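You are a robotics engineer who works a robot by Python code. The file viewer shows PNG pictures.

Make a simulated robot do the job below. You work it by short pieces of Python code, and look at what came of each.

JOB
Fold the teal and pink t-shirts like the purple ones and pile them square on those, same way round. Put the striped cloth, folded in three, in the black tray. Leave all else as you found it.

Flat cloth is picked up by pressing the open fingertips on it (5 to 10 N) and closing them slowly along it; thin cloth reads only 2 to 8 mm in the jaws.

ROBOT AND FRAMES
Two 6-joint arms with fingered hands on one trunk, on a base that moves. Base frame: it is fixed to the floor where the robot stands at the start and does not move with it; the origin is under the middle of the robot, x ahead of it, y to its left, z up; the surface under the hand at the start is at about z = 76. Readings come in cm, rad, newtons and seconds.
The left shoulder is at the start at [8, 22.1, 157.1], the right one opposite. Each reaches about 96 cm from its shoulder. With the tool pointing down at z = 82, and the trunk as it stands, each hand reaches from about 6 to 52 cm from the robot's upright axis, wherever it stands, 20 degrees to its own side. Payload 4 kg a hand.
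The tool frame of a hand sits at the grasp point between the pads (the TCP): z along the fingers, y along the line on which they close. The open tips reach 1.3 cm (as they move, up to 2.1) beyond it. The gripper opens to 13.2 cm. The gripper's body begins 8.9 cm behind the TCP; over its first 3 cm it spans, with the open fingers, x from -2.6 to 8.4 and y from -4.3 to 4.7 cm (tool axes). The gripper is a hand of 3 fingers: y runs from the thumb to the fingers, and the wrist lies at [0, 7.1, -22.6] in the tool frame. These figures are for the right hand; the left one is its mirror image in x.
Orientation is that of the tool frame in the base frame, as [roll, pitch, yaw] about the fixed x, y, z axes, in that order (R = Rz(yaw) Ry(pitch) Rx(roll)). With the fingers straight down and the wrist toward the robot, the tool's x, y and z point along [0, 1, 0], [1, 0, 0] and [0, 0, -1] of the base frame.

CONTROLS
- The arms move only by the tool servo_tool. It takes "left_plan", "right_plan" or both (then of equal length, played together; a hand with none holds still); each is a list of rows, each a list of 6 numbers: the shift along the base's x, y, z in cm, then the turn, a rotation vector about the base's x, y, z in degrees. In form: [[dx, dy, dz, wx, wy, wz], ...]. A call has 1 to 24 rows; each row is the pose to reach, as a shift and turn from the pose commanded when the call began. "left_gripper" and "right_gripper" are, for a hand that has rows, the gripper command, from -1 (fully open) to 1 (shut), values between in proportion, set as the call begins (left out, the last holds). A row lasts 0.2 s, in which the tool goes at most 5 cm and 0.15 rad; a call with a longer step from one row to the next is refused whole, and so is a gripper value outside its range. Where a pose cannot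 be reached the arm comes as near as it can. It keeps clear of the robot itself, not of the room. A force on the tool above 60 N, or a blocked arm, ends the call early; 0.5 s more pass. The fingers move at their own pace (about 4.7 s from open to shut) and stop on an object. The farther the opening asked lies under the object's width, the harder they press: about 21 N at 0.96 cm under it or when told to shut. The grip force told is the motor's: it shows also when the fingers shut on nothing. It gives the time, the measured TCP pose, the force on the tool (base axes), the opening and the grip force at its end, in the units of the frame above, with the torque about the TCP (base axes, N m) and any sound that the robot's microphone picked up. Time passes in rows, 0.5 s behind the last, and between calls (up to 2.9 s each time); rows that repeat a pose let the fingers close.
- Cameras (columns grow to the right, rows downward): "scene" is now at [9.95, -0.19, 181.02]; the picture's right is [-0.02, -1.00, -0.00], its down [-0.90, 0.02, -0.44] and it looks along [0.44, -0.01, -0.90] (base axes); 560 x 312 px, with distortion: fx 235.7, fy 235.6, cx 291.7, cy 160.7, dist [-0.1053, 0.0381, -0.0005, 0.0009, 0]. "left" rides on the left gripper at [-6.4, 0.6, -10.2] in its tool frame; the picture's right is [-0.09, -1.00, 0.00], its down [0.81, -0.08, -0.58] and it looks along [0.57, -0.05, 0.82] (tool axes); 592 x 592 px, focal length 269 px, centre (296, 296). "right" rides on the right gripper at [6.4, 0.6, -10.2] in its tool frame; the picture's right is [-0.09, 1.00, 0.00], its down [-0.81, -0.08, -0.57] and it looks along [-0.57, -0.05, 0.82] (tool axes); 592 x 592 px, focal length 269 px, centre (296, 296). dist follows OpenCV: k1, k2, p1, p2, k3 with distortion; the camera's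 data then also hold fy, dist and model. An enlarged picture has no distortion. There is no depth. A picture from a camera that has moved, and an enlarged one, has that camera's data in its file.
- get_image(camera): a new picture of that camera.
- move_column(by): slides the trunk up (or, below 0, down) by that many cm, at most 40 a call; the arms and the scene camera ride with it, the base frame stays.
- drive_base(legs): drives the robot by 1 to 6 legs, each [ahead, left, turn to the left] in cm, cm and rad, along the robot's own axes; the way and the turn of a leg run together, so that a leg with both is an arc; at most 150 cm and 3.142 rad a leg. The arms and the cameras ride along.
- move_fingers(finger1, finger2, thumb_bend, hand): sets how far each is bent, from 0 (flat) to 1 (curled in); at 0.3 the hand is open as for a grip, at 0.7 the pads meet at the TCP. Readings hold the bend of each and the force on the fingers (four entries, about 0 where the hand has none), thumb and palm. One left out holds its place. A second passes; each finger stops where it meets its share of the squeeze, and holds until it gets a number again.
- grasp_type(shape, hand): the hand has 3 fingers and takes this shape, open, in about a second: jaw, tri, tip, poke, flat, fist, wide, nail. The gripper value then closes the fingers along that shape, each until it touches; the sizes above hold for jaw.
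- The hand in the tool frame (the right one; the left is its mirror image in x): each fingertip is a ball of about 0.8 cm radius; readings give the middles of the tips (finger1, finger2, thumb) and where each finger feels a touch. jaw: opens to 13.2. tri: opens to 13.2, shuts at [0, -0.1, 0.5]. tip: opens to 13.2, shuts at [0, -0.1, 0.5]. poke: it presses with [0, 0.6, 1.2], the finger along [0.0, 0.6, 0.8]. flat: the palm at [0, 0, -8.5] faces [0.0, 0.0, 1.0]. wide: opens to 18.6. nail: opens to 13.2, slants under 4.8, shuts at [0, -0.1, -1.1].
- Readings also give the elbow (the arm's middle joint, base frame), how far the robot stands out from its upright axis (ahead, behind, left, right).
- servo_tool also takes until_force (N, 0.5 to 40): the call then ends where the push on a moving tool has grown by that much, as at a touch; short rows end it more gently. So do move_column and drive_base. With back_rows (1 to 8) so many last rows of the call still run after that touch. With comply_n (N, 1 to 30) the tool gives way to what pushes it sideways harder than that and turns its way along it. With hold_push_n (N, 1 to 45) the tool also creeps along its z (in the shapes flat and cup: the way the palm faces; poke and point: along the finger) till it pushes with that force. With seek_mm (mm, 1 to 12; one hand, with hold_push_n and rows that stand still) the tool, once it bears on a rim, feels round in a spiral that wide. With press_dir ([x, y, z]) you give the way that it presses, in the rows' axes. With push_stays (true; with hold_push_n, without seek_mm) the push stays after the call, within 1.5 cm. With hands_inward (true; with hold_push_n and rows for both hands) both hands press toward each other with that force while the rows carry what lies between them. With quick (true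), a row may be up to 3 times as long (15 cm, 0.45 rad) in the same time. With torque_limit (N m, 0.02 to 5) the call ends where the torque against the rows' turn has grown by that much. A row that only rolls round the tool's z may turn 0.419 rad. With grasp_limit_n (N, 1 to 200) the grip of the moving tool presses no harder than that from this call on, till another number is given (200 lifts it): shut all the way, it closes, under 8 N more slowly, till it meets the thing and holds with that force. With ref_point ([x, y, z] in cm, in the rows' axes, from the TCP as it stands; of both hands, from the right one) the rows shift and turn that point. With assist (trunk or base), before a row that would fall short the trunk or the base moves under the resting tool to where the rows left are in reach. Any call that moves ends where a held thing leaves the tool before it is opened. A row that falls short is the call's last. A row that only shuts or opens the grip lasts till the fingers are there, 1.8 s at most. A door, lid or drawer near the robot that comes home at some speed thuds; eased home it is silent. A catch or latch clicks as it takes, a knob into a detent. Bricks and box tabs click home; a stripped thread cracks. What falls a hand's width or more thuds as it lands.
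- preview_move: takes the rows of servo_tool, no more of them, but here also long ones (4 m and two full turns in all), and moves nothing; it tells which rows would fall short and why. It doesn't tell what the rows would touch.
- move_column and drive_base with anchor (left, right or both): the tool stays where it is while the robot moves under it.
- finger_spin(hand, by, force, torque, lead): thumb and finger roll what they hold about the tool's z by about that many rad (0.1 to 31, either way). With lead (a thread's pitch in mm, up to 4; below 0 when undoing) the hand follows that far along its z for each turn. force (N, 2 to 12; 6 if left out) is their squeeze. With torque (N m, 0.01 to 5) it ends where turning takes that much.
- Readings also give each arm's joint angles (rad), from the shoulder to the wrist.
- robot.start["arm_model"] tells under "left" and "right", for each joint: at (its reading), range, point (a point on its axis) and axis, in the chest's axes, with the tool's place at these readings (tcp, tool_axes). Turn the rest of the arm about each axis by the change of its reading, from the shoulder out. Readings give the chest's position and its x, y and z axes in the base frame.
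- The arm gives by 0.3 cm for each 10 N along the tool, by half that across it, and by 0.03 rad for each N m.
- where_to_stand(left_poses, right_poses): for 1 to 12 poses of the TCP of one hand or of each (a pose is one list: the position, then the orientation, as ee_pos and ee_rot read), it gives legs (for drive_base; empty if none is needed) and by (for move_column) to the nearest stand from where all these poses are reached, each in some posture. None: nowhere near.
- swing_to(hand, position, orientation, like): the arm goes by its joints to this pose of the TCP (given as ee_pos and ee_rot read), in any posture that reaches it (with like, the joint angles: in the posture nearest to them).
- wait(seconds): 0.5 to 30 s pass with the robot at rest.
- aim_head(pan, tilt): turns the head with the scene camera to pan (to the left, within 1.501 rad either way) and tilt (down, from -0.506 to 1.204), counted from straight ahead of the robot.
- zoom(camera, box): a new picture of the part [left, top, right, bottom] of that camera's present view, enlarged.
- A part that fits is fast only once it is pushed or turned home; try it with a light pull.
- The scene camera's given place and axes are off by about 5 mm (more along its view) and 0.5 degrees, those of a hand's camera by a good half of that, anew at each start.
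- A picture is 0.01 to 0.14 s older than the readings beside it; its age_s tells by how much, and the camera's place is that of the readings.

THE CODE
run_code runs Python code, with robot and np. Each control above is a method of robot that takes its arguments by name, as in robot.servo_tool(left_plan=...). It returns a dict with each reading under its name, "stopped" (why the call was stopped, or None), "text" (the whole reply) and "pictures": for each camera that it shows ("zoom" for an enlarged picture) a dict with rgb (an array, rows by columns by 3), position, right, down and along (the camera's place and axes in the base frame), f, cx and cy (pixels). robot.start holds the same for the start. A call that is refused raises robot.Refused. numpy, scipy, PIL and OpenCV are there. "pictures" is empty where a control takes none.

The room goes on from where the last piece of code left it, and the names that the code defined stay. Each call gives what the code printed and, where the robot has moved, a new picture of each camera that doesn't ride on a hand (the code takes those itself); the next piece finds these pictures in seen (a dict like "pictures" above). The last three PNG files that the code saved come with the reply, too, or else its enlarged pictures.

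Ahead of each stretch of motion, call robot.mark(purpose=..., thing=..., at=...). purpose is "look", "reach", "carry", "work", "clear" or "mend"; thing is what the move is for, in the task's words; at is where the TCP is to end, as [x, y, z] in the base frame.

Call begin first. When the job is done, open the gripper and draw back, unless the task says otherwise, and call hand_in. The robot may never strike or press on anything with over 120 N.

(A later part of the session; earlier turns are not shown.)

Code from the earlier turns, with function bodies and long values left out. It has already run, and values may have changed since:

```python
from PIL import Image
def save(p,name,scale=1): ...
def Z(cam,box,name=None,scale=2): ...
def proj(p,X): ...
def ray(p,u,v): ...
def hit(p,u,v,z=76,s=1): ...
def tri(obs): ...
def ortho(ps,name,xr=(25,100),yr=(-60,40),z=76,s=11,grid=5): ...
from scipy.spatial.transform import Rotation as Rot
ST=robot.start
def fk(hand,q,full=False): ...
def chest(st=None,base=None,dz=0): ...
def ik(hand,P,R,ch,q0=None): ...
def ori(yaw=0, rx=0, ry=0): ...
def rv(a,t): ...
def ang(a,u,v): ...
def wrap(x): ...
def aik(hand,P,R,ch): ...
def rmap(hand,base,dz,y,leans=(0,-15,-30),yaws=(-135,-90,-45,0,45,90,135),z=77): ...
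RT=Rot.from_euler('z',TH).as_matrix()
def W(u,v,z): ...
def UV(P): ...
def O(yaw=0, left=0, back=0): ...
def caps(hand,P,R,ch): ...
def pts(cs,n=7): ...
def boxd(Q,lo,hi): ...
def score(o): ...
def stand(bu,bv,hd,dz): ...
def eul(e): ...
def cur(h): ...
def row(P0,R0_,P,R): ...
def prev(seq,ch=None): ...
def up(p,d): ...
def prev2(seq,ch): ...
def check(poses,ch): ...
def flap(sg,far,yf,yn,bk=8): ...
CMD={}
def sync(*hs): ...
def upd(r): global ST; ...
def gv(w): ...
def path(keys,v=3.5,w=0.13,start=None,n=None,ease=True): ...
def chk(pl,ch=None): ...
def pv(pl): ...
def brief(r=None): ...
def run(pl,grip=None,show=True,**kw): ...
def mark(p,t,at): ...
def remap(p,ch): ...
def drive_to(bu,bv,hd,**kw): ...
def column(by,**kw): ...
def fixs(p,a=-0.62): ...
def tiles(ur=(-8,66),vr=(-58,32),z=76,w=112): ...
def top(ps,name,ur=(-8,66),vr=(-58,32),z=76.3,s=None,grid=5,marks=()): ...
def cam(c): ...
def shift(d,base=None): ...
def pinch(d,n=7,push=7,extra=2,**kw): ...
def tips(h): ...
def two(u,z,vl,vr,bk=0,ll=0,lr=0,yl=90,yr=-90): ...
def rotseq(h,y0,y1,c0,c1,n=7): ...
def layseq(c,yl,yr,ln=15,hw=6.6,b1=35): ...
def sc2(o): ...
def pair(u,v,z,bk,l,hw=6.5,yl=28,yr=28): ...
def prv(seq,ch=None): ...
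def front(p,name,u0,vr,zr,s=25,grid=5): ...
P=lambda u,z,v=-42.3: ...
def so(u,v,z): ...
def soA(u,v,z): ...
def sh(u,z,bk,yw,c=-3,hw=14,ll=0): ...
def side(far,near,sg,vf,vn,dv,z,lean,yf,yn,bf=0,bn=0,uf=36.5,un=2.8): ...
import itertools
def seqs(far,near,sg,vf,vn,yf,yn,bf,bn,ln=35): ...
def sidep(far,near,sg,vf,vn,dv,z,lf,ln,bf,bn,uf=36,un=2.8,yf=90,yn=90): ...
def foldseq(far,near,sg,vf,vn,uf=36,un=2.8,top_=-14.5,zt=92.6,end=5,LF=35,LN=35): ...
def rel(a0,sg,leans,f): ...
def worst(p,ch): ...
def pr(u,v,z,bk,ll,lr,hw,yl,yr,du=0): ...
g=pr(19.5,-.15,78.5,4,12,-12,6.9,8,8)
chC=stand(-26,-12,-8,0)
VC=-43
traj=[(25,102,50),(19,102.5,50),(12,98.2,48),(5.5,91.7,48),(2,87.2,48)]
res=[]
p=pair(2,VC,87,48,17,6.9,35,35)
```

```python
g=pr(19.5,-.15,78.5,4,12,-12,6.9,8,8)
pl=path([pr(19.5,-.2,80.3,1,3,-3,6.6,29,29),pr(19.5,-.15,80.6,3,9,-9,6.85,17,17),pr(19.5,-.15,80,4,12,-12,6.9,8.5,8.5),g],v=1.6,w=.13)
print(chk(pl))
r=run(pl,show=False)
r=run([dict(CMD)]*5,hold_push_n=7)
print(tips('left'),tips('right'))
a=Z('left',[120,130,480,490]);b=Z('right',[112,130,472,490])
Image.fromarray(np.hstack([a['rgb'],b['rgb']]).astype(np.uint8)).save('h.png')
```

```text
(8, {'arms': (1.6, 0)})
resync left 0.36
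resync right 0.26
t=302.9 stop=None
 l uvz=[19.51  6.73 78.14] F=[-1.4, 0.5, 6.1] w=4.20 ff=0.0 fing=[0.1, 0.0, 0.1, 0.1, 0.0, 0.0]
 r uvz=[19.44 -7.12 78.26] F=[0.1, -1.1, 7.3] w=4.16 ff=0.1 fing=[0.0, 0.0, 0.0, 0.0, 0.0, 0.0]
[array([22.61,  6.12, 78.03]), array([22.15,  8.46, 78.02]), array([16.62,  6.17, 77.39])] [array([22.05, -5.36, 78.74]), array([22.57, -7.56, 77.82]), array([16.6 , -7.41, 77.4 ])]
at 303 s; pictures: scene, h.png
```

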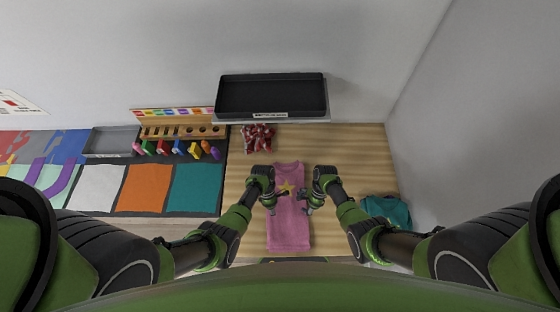

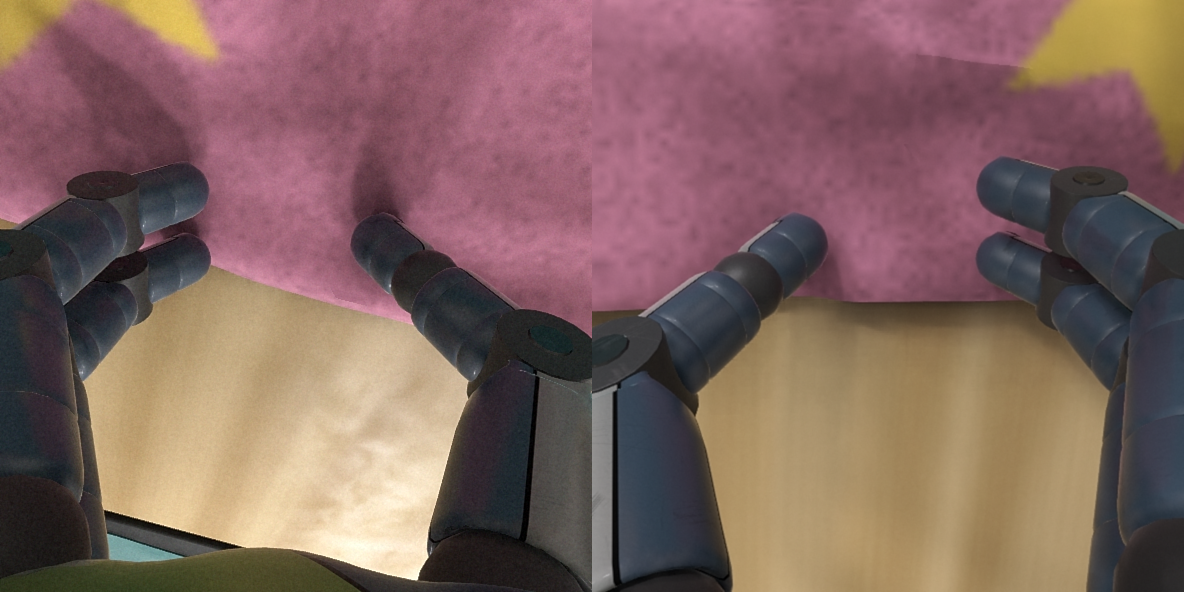

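```python
for h in('left','right'):
    P_,R1=cur(h); print(h,np.round(RT.T@R1,3),np.round(np.degrees(Rot.from_matrix(RT.T@R1@g[h][1].T@RT).as_rotvec()),1),ST[h+'_fingertips'])
print(ST['text'][:2500])
c=Z('scene',[245,155,335,225],'c.png',2)
```

```text
left [[-0.188  0.975  0.118]
 [ 0.982  0.189  0.003]
 [-0.019  0.116 -0.993]] [0.  0.8 0.3] [[-1.18, 2.9, 0.47], [1.21, 2.89, 0.44], [0.01, -3.01, 0.4]]
right [[-0.213  0.971  0.11 ]
 [ 0.901  0.152  0.406]
 [ 0.377  0.185 -0.907]] [-0.2  0.7  0.5] [[1.21, 2.89, 0.57], [-1.23, 2.89, 0.56], [0.02, -2.96, 0.35]]
time: 302.9
left_ee_pos: [58.07, 8.58, 78.14]
left_ee_rot: [3.025, 0.019, 1.652]
left_force: [-1.4, 0.5, 6.1]
left_mean force: [-0.89, 0.1, 4.57]
left_ft_torque: [0.06, 0.21, -0.05]
left_gripper_width: 4.2
left_finger_force: 0.0
left_shape: jaw
left_bend: [0.57, 0.57, 0.57]
left_finger forces: [0.1, 0.0, 0.1, 0.1, 0.0, 0.0]
left_fingertips: [[-1.18, 2.9, 0.47], [1.21, 2.89, 0.44], [0.01, -3.01, 0.4]]
left_joint angles: [-0.312, 0.124, 0.0, 0.979, 0.279, -1.616, 0.433]
left_elbow: [36.0, 21.0, 120.2]
right_ee_pos: [56.51, -5.18, 78.26]
right_ee_rot: [2.94, -0.387, 1.695]
right_force: [0.1, -1.1, 7.3]
right_mean force: [0.83, -0.28, 4.78]
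right_ft_torque: [-0.03, 0.4, 0.05]
right_gripper_width: 4.16
right_finger_force: 0.1
right_shape: jaw
right_bend: [0.57, 0.57, 0.57]
right_finger forces: [0.0, 0.0, 0.0, 0.0, 0.0, 0.0]
right_fingertips: [[1.21, 2.89, 0.57], [-1.23, 2.89, 0.56], [0.02, -2.96, 0.35]]
right_joint angles: [-0.264, 0.138, 0.0, 0.913, 0.356, -1.569, -0.161]
right_elbow: [32.5, -18.1, 120.4]
left joints allow a turn about the tool's z of: [3.491, -2.269]
right joints allow a turn about the tool's z of: [3.142, -2.793]
trunk travel left (down, up): [-82.3, 1.7]
robot x, y, heading: [18.22, 3.27, -0.1]
stands out: [50.0, 29.0, 31.0, 31.0]
chest position: [18.14, 3.29, 156.96]
chest axes: [[0.9945, -0.1046, -0.0008], [0.1046, 0.9945, 0.0001], [0.0008, -0.0002, 1.0]]
head pan, tilt: [-0.024, 1.107]
at 303 s; pictures: c.png
```

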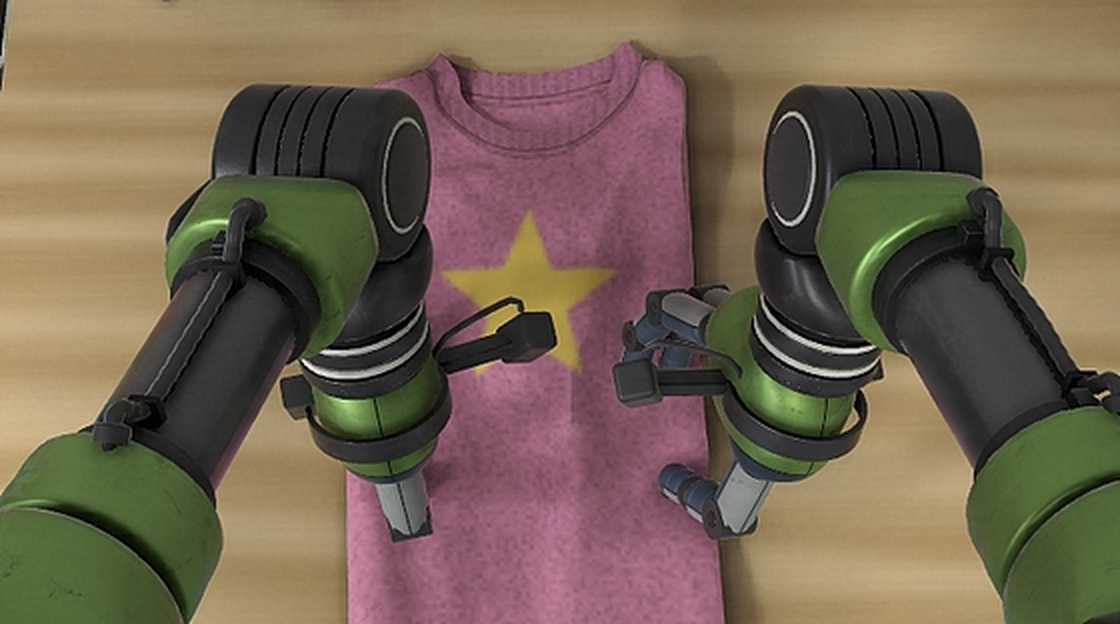

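```python
R0=np.array([[0,1,0],[1,0,0],[0,0,-1.]])
print(np.round(RT.T@O(0,0,0),3), np.round(RT.T@O(0,12,4),3))
def pivot(h,Rn,tip=2):
    Pc,Rc=CMD[h]; t=np.array(ST[h+'_fingertips'][tip]); return (Pc+Rc@t-Rn@t,Rn)
g2={'left':pivot('left',O(9,5,0.5)),'right':pivot('right',O(9,-16,2.5))}
print(check(g2,chest()),check(CMD,chest())['arms'])
for h in g2:
    print(h,[np.round(UV(g2[h][0]+g2[h][1]@np.array(t)),2) for t in ST[h+'_fingertips']])
res=[]
for yl,yr,ll,lr,db in itertools.product((0,15,30),(0,10,20,35),(10,20,30),(5,10,17),(-20,0,20)):
    ws=[]
    for u,z,bk in (traj[0],traj[4]):
        p={'left':(W(u,VC+6.9,z),O(yl,ll,bk+db/2)),'right':(W(u,VC-6.9,z),O(yr,lr,bk-db/2))}
        ws.append(worst(p,chC))
    dev=[round(float(np.degrees(np.arccos(abs((RT.T@p[h][1][:,0])[1]))))) for h in p]
    res.append((min(ws)[0],sum(dev),dev,yl,yr,ll,lr,db,ws))
for x in sorted([x for x in res if x[0]>=1],key=lambda x:x[1])[:12]: print(x)
print([worst(pair(u,VC,z,bk,17,6.9,35,35),chC) for u,z,bk in traj])
```

```text
[[-0.  1.  0.]
 [ 1. -0.  0.]
 [ 0.  0. -1.]] [[ 0.015  0.998  0.068]
 [ 0.978 -0.    -0.208]
 [-0.207  0.07  -0.976]]
{'lj': 0.35, 'li': 5, 'lwall': 32.3, 'lshelf': 11.9, 'ltab': 8.4, 'lbody': 14.7, 'rj': 0.4, 'ri': 5, 'rwall': 22.6, 'rshelf': 12.7, 'rtab': 8.3, 'rbody': 13.9, 'arms': 1.5} 2.4
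left [array([22.64,  5.91, 77.4 ]), array([22.26,  8.26, 77.22]), array([16.62,  6.17, 77.39])]
right [array([22.17, -5.34, 78.01]), array([22.58, -7.66, 77.37]), array([16.6 , -7.41, 77.4 ])]
(1.2, 30, [20, 10], 0, 0, 20, 10, 20, [(1.2, 'rwall'), (1.2, 'rwall')])
(1.4, 37, [20, 17], 0, 0, 20, 17, 20, [(1.4, 'arms'), (1.4, 'arms')])
(1.2, 40, [30, 10], 0, 0, 30, 10, 20, [(1.2, 'rwall'), (1.2, 'rwall')])
(1.2, 43, [33, 10], 15, 0, 30, 10, 20, [(1.2, 'rwall'), (1.2, 'rwall')])
(1.1, 44, [30, 14], 0, 10, 30, 10, 0, [(1.2, 'rwall'), (1.1, 'rbody')])
(1.2, 44, [30, 14], 0, 10, 30, 10, 20, [(1.2, 'rwall'), (1.2, 'rwall')])
(1.4, 46, [20, 26], 0, 20, 20, 17, -20, [(1.4, 'rwall'), (1.4, 'rwall')])
(1.0, 46, [36, 10], 30, 0, 20, 10, 20, [(1.0, 'arms'), (1.0, 'arms')])
(1.4, 47, [30, 17], 0, 0, 30, 17, 0, [(1.4, 'rwall'), (1.4, 'rwall')])
(1.4, 47, [30, 17], 0, 0, 30, 17, 20, [(1.4, 'rwall'), (1.4, 'rwall')])
(1.1, 47, [33, 14], 15, 10, 30, 10, 0, [(1.2, 'rwall'), (1.1, 'rbody')])
(1.2, 47, [33, 14], 15, 10, 30, 10, 20, [(1.2, 'rwall'), (1.2, 'rwall')])
[(1.2, 'arms'), (1.2, 'arms'), (1.2, 'arms'), (1.2, 'arms'), (1.2, 'arms')]
at 303 s; pictures: none, as the robot has not moved
```

```python
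r=run(path([g2],n=2)+[g2],hold_push_n=7,show=False)
print(tips('left'),tips('right'))
r=pinch({'left':(0,0,0),'right':(0,0,0)},n=8,push=8,extra=3)
a=Z('left',[120,130,480,490]);b=Z('right',[112,130,472,490])
Image.fromarray(np.hstack([a['rgb'],b['rgb']]).astype(np.uint8)).save('h.png')
c=Z('scene',[235,150,345,255],'c.png',2)
```

```text
resync left 0.12
resync right 0.13
[array([22.67,  6.01, 77.51]), array([22.29,  8.36, 77.34]), array([16.65,  6.25, 77.44])] [array([22.25, -5.26, 78.1 ]), array([22.66, -7.58, 77.46]), array([16.68, -7.32, 77.44])]
resync left 0.2
resync right 0.2
t=308.7 stop=None
 l uvz=[19.71  6.62 77.75] F=[0.3, 0.5, 7.5] w=0.48 ff=21.3 fing=[0.1, 0.1, 0.1, 0.0, 0.1, 0.0]
 r uvz=[19.64 -6.93 77.87] F=[1.3, -0.8, 7.8] w=0.17 ff=21.1 fing=[0.0, 0.0, 0.0, 0.1, 0.0, 0.0]
at 309 s; pictures: scene, h.png, c.png
```

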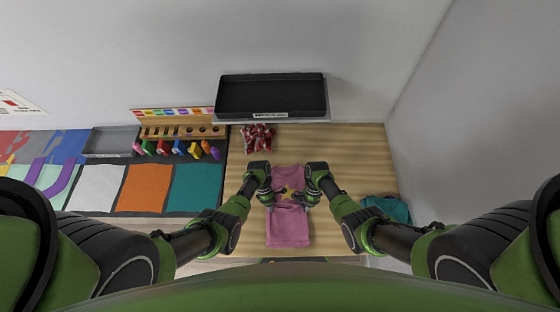

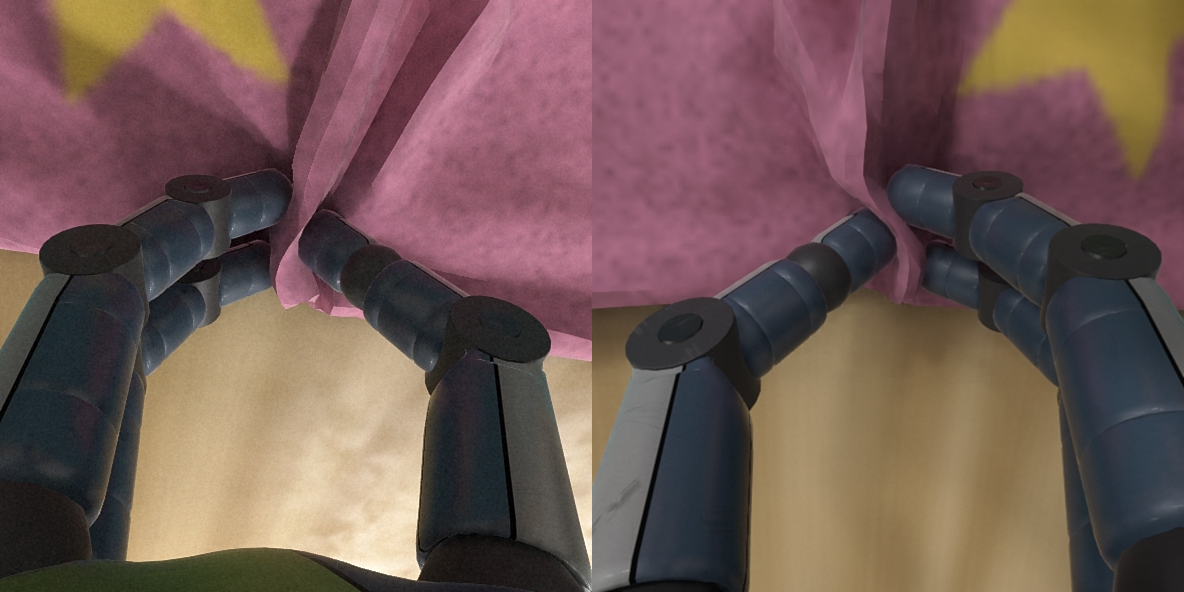

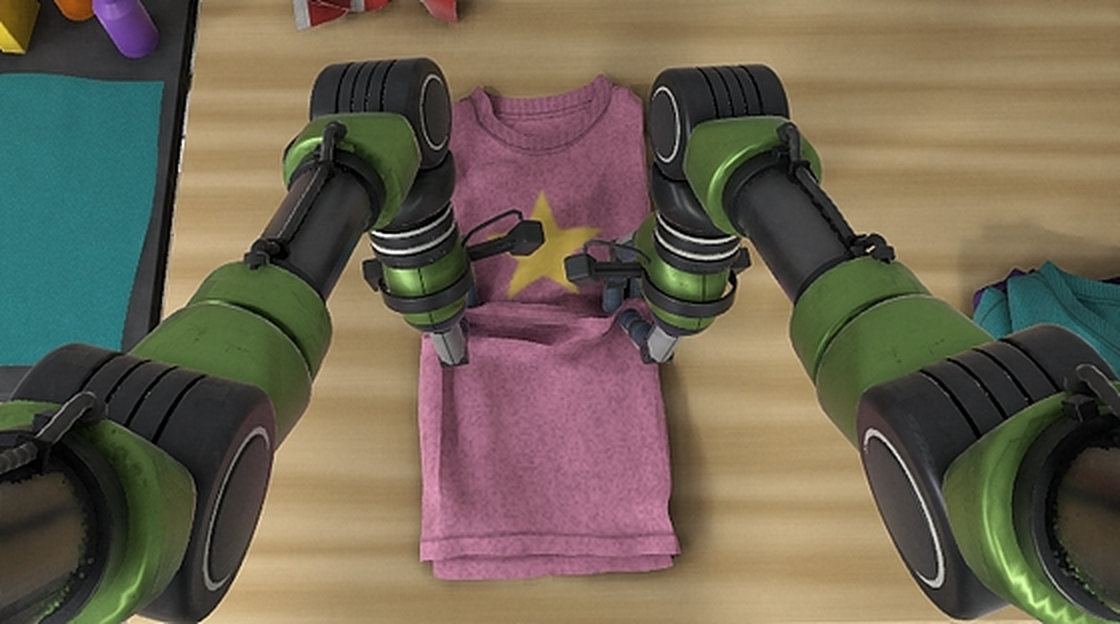

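```python
HW=6.8
def cp(u,v,z,bl,br,ll,lr,yl=0,yr=0,hw=None):
    hw=hw or HW
    return {'left':(W(u,v+hw,z),O(yl,ll,bl)),'right':(W(u,v-hw,z),O(yr,lr,br))}
lift=[cp(19.7,-.15,82,10,9,7,-15,8,8),cp(19.7,-.15,90,33,25,12,-12,6,6),cp(20,-.15,98,52,38,17,-5,3,3),cp(21,-.5,104.5,66,46,20,2,2,2)]
pl=path(lift,v=2.6,w=.11)
print(chk(pl)); print(pv(pl))
VC=-43
chC=stand(-26,-12,-8,0)
lay=[cp(26,-36,105,66,46,22,10),cp(26,VC,103.5,66,46,22,10),cp(24,VC,102.3,66,46,22,10),cp(19,VC,102.5,65,45,22,10),cp(12,VC,98.2,62,42,22,10),cp(5.5,VC,91.7,60,40,22,10),cp(2,VC,87.2,60,40,22,10)]
for st in((-26,-12,-8,0),(-28,-13,-8,0),(-27,-14,-12,0),(-28,-15,-5,0)):
    print(st,[worst(p,stand(*st)) for p in lay])
print(prv(lay,chC))
```

```text
(13, {'rj': (0.21, 12, 5), 'arms': (1.0, 2)})
every row is in reach
(-26, -12, -8, 0) [(1.6, 'arms'), (1.3, 'rwall'), (1.3, 'rwall'), (1.3, 'rwall'), (1.3, 'rwall'), (1.3, 'rwall'), (1.3, 'rwall')]
(-28, -13, -8, 0) [(1.6, 'arms'), (1.3, 'rwall'), (1.3, 'rwall'), (1.3, 'rwall'), (1.3, 'rwall'), (1.3, 'rwall'), (1.3, 'rwall')]
(-27, -14, -12, 0) [(1.6, 'arms'), (1.3, 'rwall'), (1.3, 'rwall'), (1.3, 'rwall'), (1.3, 'rwall'), (1.3, 'rwall'), (1.3, 'rwall')]
(-28, -15, -5, 0) [(1.6, 'arms'), (1.3, 'rwall'), (1.3, 'rwall'), (1.3, 'rwall'), (1.3, 'rwall'), (1.3, 'rwall'), (1.3, 'rwall')]
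right hand would fall short: row 7 (row 7: the arm would meet the robot's body; short by 4.9 cm and 0.0 rad; no clear posture reaches the last pose from here; it does with the base 7.1 cm ahead and 7.1 to the left; it does with the tool turned by [0.017, 0.262, -0.035] rad about the base axes; with assist the robot looks for a place from which the rows are in reach)
at 309 s; pictures: scene
```

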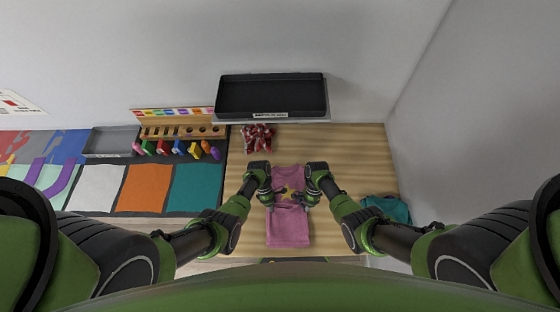

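```python
ext=[cp(1,VC,86.5,60,40,22,10),cp(-2.5,VC+.5,88.5,58,38,22,10),cp(-3,VC+2,93,52,32,22,10)]
for st in((-28,-13,-8,0),(-30,-13,-8,0),(-30,-11,-12,0),(-31,-14,-6,0),(-28,-10,-12,0),(-26,-8,-16,0),(-32,-14,-10,-2)):
    ch=stand(*st); os_=[check(p,ch) for p in lay+ext]
    print(st,{k:min(o[k] for o in os_) for k in('lj','rj','lbody','rbody','rwall')},prv(lay+ext,ch)[:130])
```

```text
(-28, -13, -8, 0) {'lj': 0.46, 'rj': 0.26, 'lbody': 1.8, 'rbody': 1.5, 'rwall': 1.3} right hand would fall short: row 7, 8, 9, 10 (row 7: the arm would meet the robot's body; short by 0.8 cm and 0.0 rad; no clear po
(-30, -13, -8, 0) {'lj': 0.52, 'rj': 0.27, 'lbody': 2.5, 'rbody': 3.1, 'rwall': 1.3} right hand would fall short: row 9, 10 (row 9: the arm would meet the robot's body; short by 3.0 cm and 0.017 rad; another posture
(-30, -11, -12, 0) {'lj': 0.55, 'rj': 0.29, 'lbody': 2.8, 'rbody': 4.4, 'rwall': 1.3} right hand would fall short: row 9 (row 9: the arm would meet the robot's body; short by 0.4 cm and 0.0 rad; another posture of th
(-31, -14, -6, 0) {'lj': 0.54, 'rj': 0.27, 'lbody': 2.7, 'rbody': 3.1, 'rwall': 1.3} right hand would fall short: row 9, 10 (row 9: the arm would meet the robot's body; short by 3.3 cm and 0.035 rad; another posture
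(-28, -10, -12, 0) {'lj': 0.49, 'rj': 0.28, 'lbody': 2.2, 'rbody': 2.8, 'rwall': 1.3} right hand would fall short: row 9, 10 (row 9: the arm would meet the robot's body; short by 1.1 cm and 0.017 rad; no clear postur
(-26, -8, -16, 0) {'lj': 0.48, 'rj': 0.29, 'lbody': 2.0, 'rbody': 3.0, 'rwall': 1.3} right hand would fall short: row 10 (row 10: the arm would meet the robot's body; short by 4.2 cm and 0.087 rad; no clear posture 
(-32, -14, -10, -2) {'lj': 0.6, 'rj': 0.23, 'lbody': 3.4, 'rbody': 5.6, 'rwall': 1.3} every row is in reach
at 309 s; pictures: scene
```

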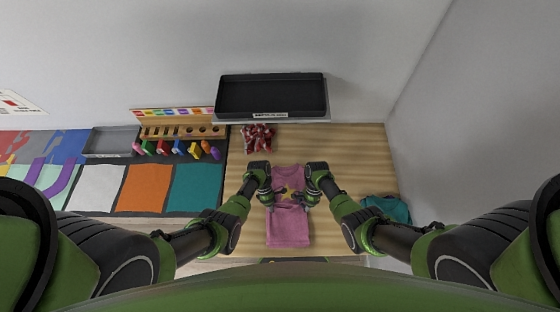

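```python
chC=stand(-32,-13,-11,0)
t=prv(lay+ext,chC); print(t)
if 'every row' in t:
    mark('carry','pink t-shirt',W(2,VC,87))
    r=run(pl)
    L=cam('left');R_=cam('right')
    Image.fromarray(np.hstack([L['rgb'],R_['rgb']]).astype(np.uint8)).save('h.png')
    c=Z('scene',[235,140,345,245],'c.png',2)
```

```text
every row is in reach
t=311.9 stop=None
 l uvz=[ 20.85   6.37 104.22] F=[-0.1, -2.6, 0.6] w=0.48 ff=21.0 fing=[0.0, 0.0, 0.0, 0.0, 0.0, 0.0]
 r uvz=[ 20.91  -7.26 104.22] F=[-0.6, 1.7, -3.4] w=0.17 ff=20.7 fing=[0.1, 0.0, 0.0, 0.0, 0.1, 0.0]
at 312 s; pictures: scene, h.png, c.png
```

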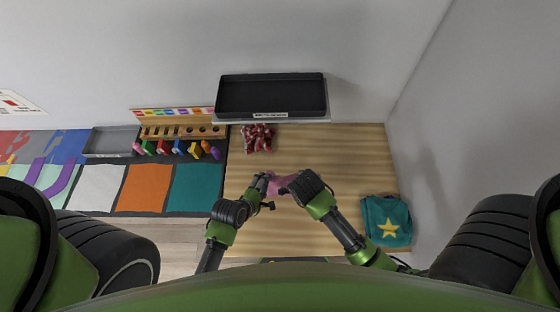

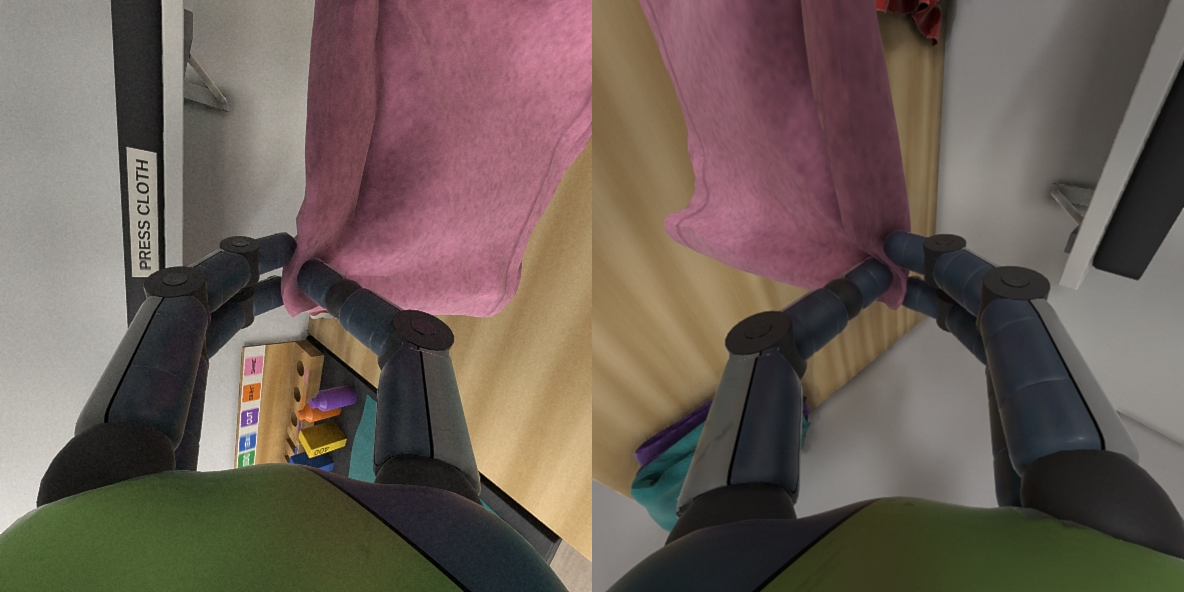

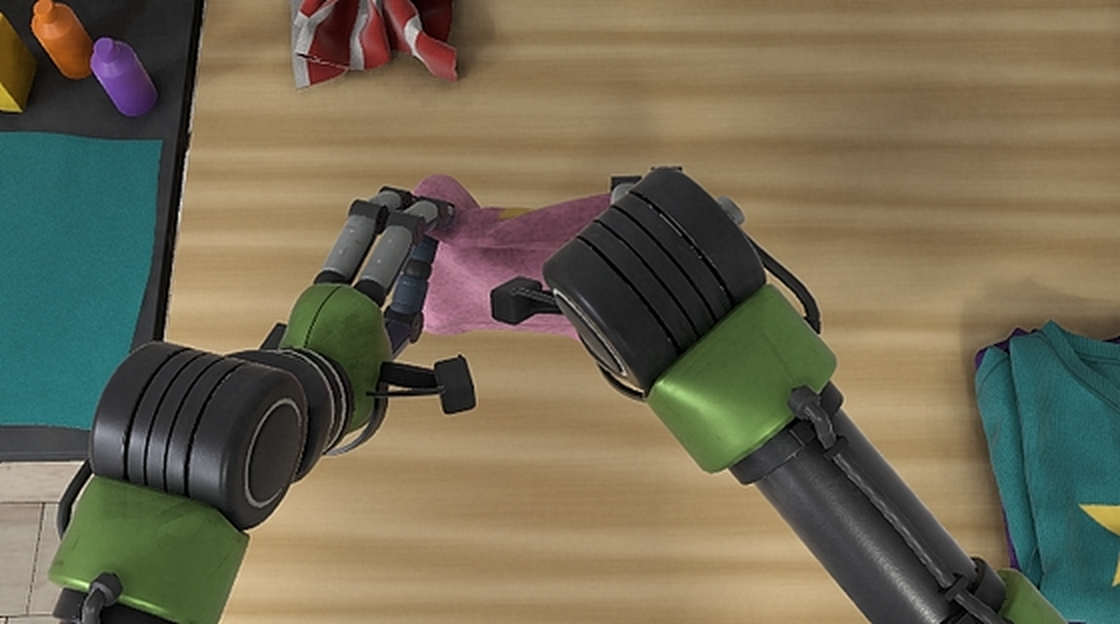

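```python
r=drive_to(-32,-13,-11)
brief()
HW=6.7
pl=path([cp(20,-22,105.3,66,46,21,6,-4,-4),cp(26,-33,105.3,66,46,22,10),cp(26,VC,104.8,66,46,22,10)],v=2.8,w=.1)
print(chk(pl)); t=pv(pl); print(t)
if 'every row' in t:
    r=run(pl)
    L=cam('left');R_=cam('right')
    Image.fromarray(np.hstack([L['rgb'],R_['rgb']]).astype(np.uint8)).save('h.png')
    c=Z('scene',[290,110,430,230],'c.png',2)
```

```text
base [-32.56 -12.8    0.  ] -10.931438074411615 None
t=314.5 stop=None
 l uvz=[  8.99 -11.93 104.29] F=[-0.2, -3.0, 0.3] w=0.48 ff=21.2 fing=[0.0, 0.0, 0.0, 0.0, 0.0, 0.0]
 r uvz=[  6.35 -25.32 104.26] F=[-0.1, 1.9, -2.6] w=0.17 ff=20.9 fing=[0.0, 0.1, 0.0, 0.0, 0.0, 0.0]
(15, {'rj': (0.21, 1, 5), 'rwall': (1.4, 14), 'arms': (1.5, 9)})
every row is in reach
t=319.7 stop=None
 l uvz=[ 26.15 -36.22 104.7 ] F=[0.6, -3.2, -0.1] w=0.48 ff=21.0 fing=[0.0, 0.0, 0.1, 0.0, 0.1, 0.0]
 r uvz=[ 26.14 -49.69 104.75] F=[-0.5, 2.0, -3.1] w=0.17 ff=20.9 fing=[0.0, 0.0, 0.0, 0.1, 0.0, 0.0]
at 320 s; pictures: scene, h.png, c.png
```

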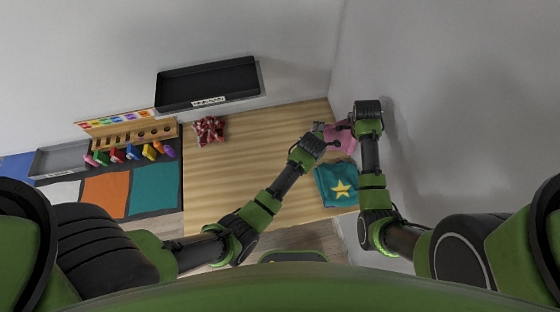

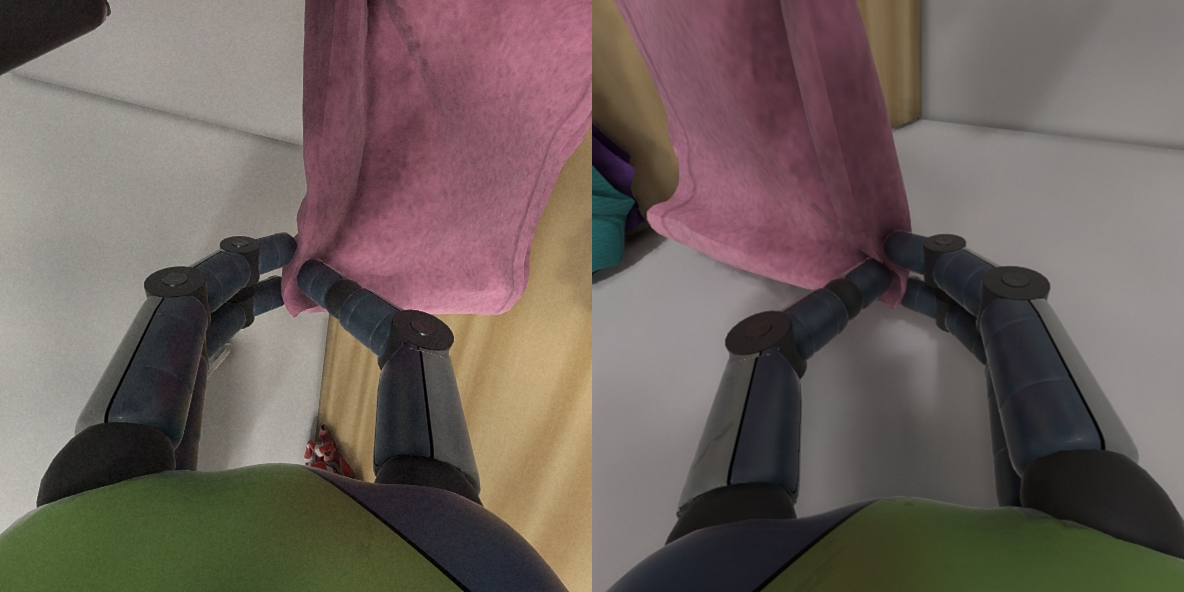

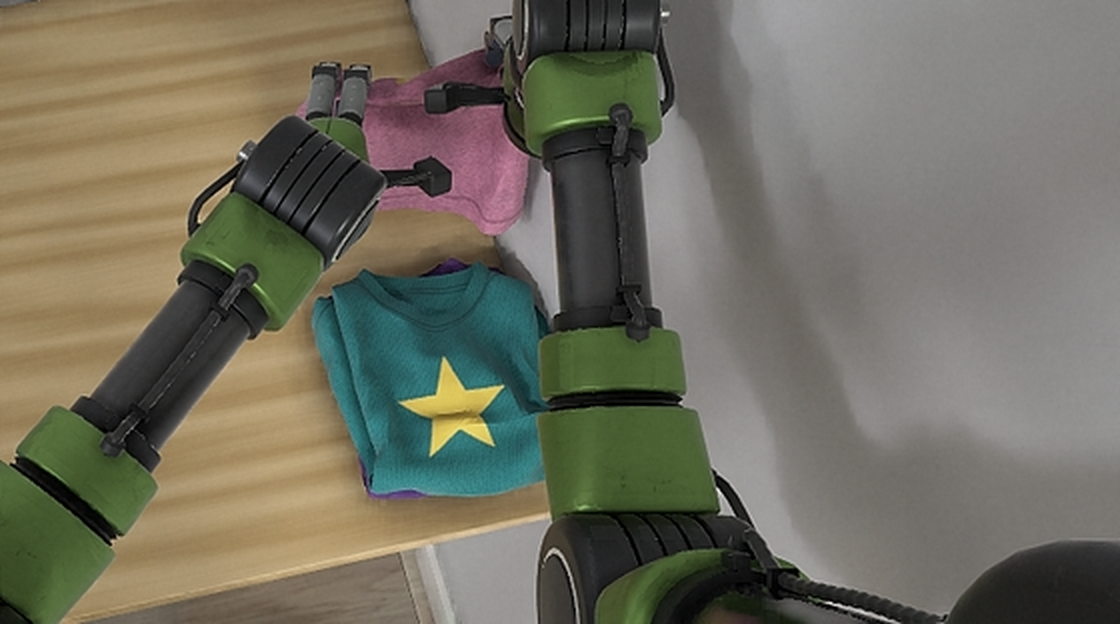

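```python
cs=fixs(c)
X,e=tri([(cs,495/2,233/2),(R_,58,213)]); print('hem right',UV(X),e)
for z in (83,84,85,86): print(z,'hem left',UV(hit(L,505,312,z)),'hem mid L',UV(hit(L,560,195,z)),'hem mid R',UV(hit(R_,75,135,z)),'scene mid',UV(hit(cs,410,208,z,2)))
for z in (80,81,82,83): print(z,'teal tips',UV(hit(cs,362,269,z,2)),UV(hit(cs,478,263,z,2)),'purple',UV(hit(cs,452,259,z,2)), 'near',UV(hit(cs,455,495,z,2)))
X,e=tri([(cs,478/2,263/2),(R_,48,205)]); print('teal right tip',UV(X),e)
a=Z('right',[0,80,200,300],'a.png',1.5)
```

```text
hem right [ 20.93 -50.26  85.3 ] [0.47, 0.47]
83 hem left [ 27.81 -33.23  83.  ] hem mid L [ 26.3 -42.9  83. ] hem mid R [ 25.23 -45.93  83.  ] scene mid [ 26.3  -44.63  83.  ]
84 hem left [ 27.36 -33.42  84.  ] hem mid L [ 25.9  -42.73  84.  ] hem mid R [ 25.06 -45.77  84.  ] scene mid [ 25.8  -44.32  84.  ]
85 hem left [ 26.9  -33.61  85.  ] hem mid L [ 25.51 -42.56  85.  ] hem mid R [ 24.88 -45.62  85.  ] scene mid [ 25.29 -44.03  85.  ]
86 hem left [ 26.44 -33.79  86.  ] hem mid L [ 25.11 -42.4   86.  ] hem mid R [ 24.7  -45.47  86.  ] scene mid [ 24.8  -43.72  86.  ]
80 teal tips [ 22.42 -39.17  80.  ] [ 20.62 -50.13  80.  ] purple [ 21.57 -47.84  80.  ] near [ -0.44 -41.13  80.  ]
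81 teal tips [ 21.97 -38.92  81.  ] [ 20.19 -49.78  81.  ] purple [ 21.14 -47.52  81.  ] near [ -0.67 -40.87  81.  ]
82 teal tips [ 21.52 -38.68  82.  ] [ 19.76 -49.43  82.  ] purple [ 20.7  -47.19  82.  ] near [ -0.89 -40.6   82.  ]
83 teal tips [ 21.08 -38.45  83.  ] [ 19.33 -49.09  83.  ] purple [ 20.26 -46.87  83.  ] near [ -1.11 -40.35  83.  ]
teal right tip [ 20.96 -50.6   79.24] [0.2, 0.2]
at 320 s; pictures: a.png
```

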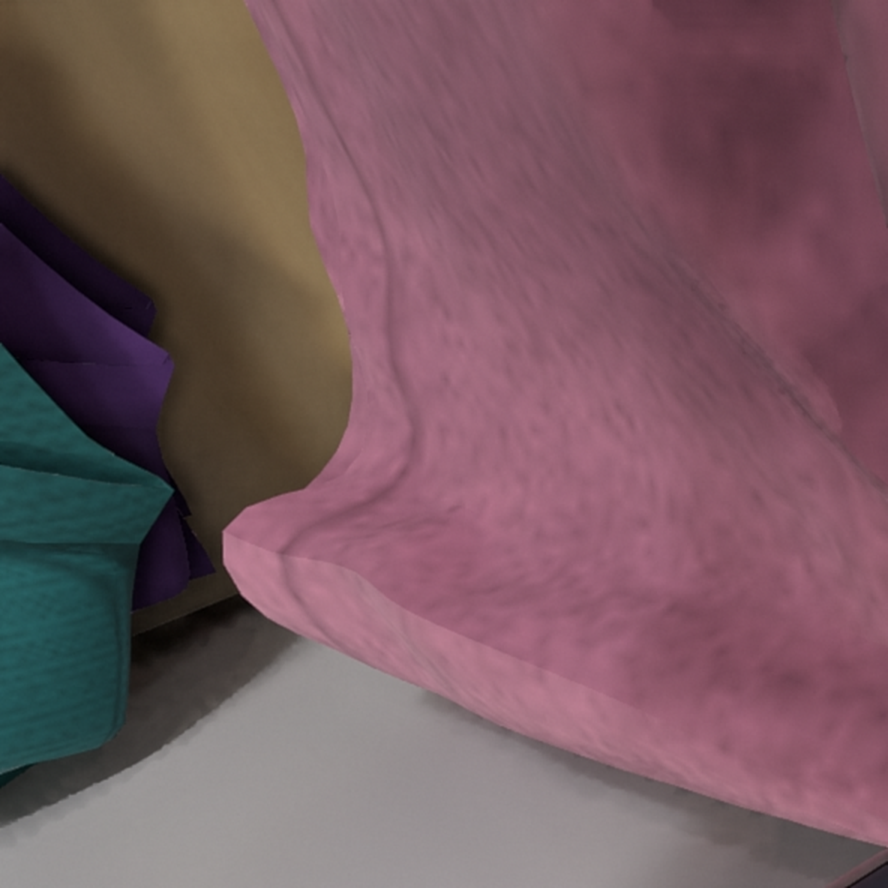

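```python
HW=6.7
lay=[cp(27,-43.3,102,66,46,22,10),cp(25,-43.3,100.3,66,46,22,10),cp(19,-43.1,100.2,65,45,22,10),cp(12,-42.9,96.5,62,42,22,10),cp(6,-42.7,91.2,60,40,22,10),cp(3,-42.6,87.6,60,40,22,10)]
pl=path(lay,v=1.8,w=.1)
print(chk(pl)); t=pv(pl); print(t)
if 'every row' in t:
    r=run(pl)
    L=cam('left');R_=cam('right')
    Image.fromarray(np.hstack([L['rgb'],R_['rgb']]).astype(np.uint8)).save('h.png')
    c=Z('scene',[300,140,400,220],'c.png',2)
    top(fixs(c),'t.png',(-6,30),(-58,-26),z=83.5,s=24,marks=[(.2,-34),(22,-34),(.2,-51.8),(22,-51.8)])
```

```text
(20, {'lbody': (4.9, 19), 'rwall': (1.1, 1), 'arms': (1.5, 0)})
every row is in reach
t=324.6 stop=None
 l uvz=[  3.18 -35.82  87.6 ] F=[0.7, -2.7, 0.7] w=0.46 ff=21.1 fing=[0.0, 0.1, 0.1, 0.1, 0.0, 0.1]
 r uvz=[  3.17 -49.29  87.6 ] F=[-0.7, 1.9, -2.2] w=0.17 ff=21.7 fing=[0.0, 0.0, 0.1, 0.0, 0.0, 0.0]
at 325 s; pictures: scene, h.png, c.png, t.png
```

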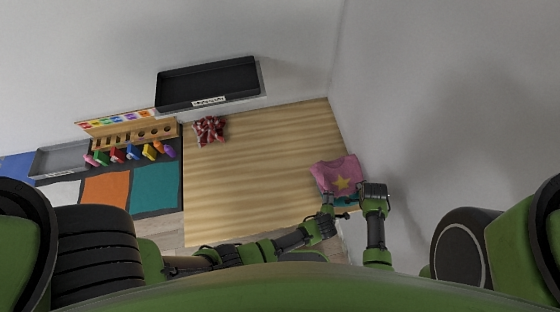

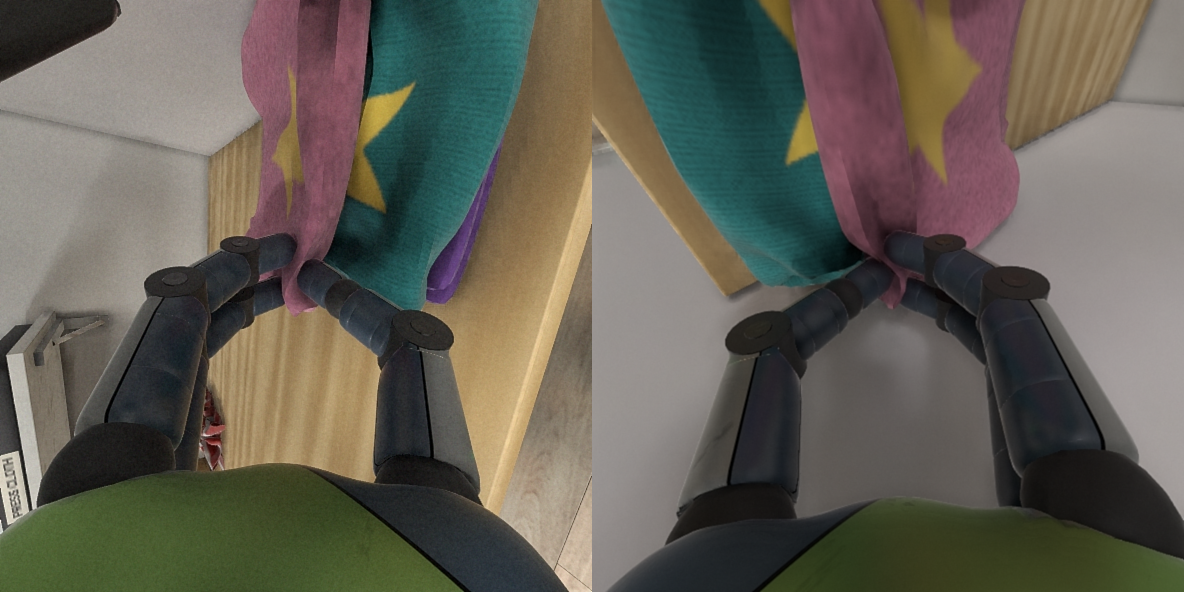

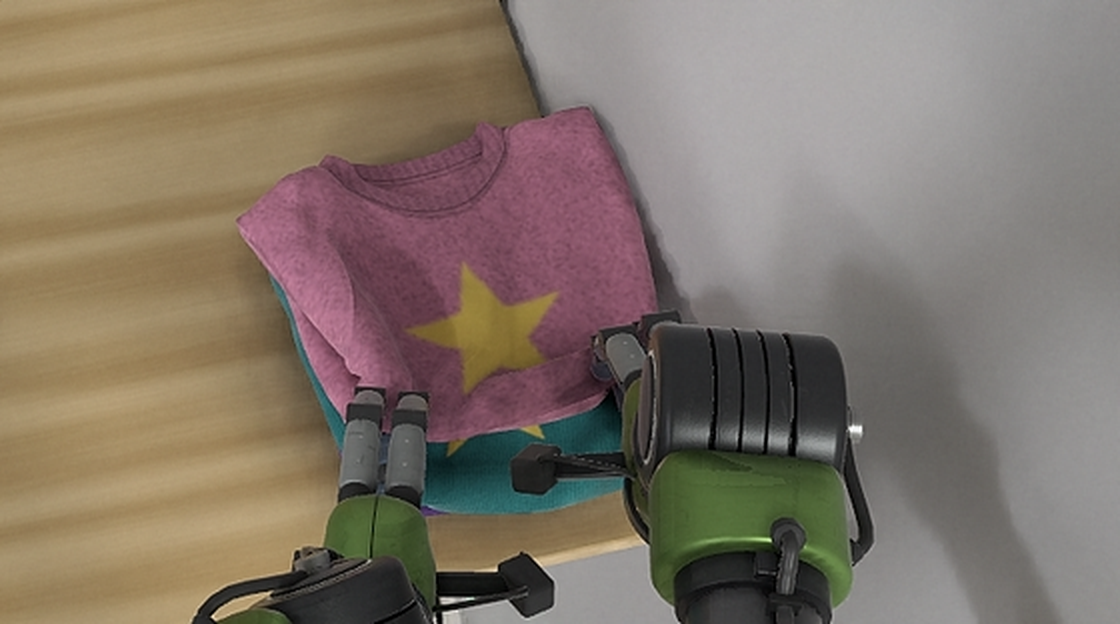

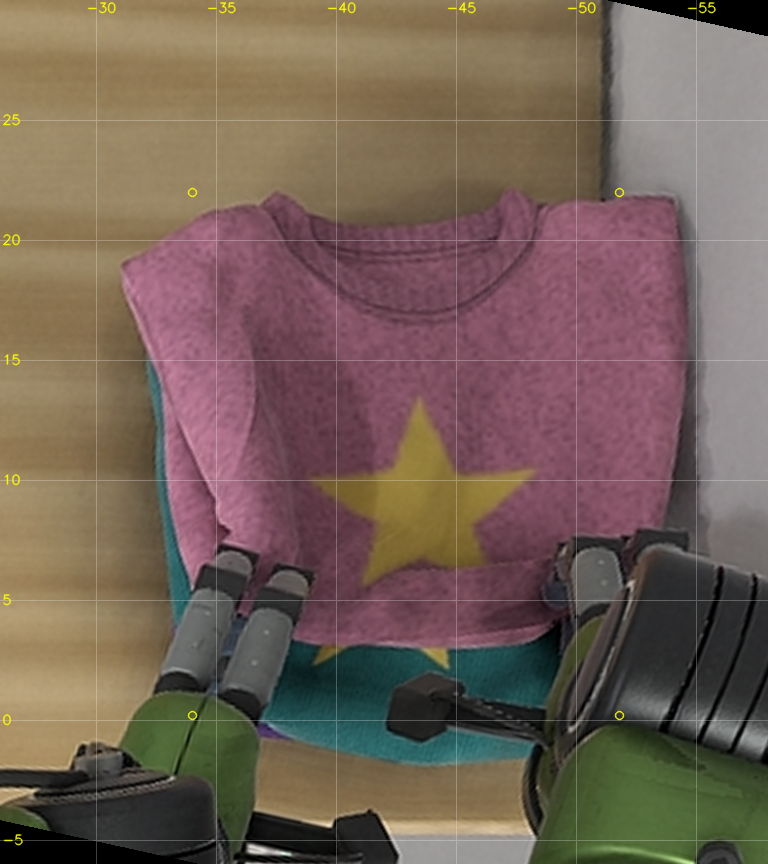

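```python
pl=path([cp(1.8,-42.6,86.5,60,40,22,10),cp(0.9,-42.6,85.7,60,40,22,10)],v=1.0)
print(chk(pl)); t=pv(pl); print(t)
if 'every row' in t:
    r=run(pl)
    L=cam('left');R_=cam('right')
    Image.fromarray(np.hstack([L['rgb'],R_['rgb']]).astype(np.uint8)).save('h.png')
    c=Z('scene',[300,140,400,220],'c.png',2)
    top(fixs(c),'t.png',(-6,30),(-58,-26),z=84.3,s=24,marks=[(.2,-34),(22,-34),(.2,-51.8),(22,-51.8)])
```

```text
(4, {'lbody': (4.4, 3), 'rwall': (1.8, 0), 'arms': (1.5, 0)})
every row is in reach
t=326.1 stop=None
 l uvz=[  1.11 -35.8   85.68] F=[0.8, -2.8, 0.8] w=0.46 ff=20.9 fing=[0.0, 0.0, 0.0, 0.0, 0.0, 0.0]
 r uvz=[  1.09 -49.29  85.69] F=[0.5, 1.8, -2.1] w=0.17 ff=20.7 fing=[0.0, 0.0, 0.0, 0.1, 0.0, 0.0]
at 326 s; pictures: scene, h.png, c.png, t.png
```

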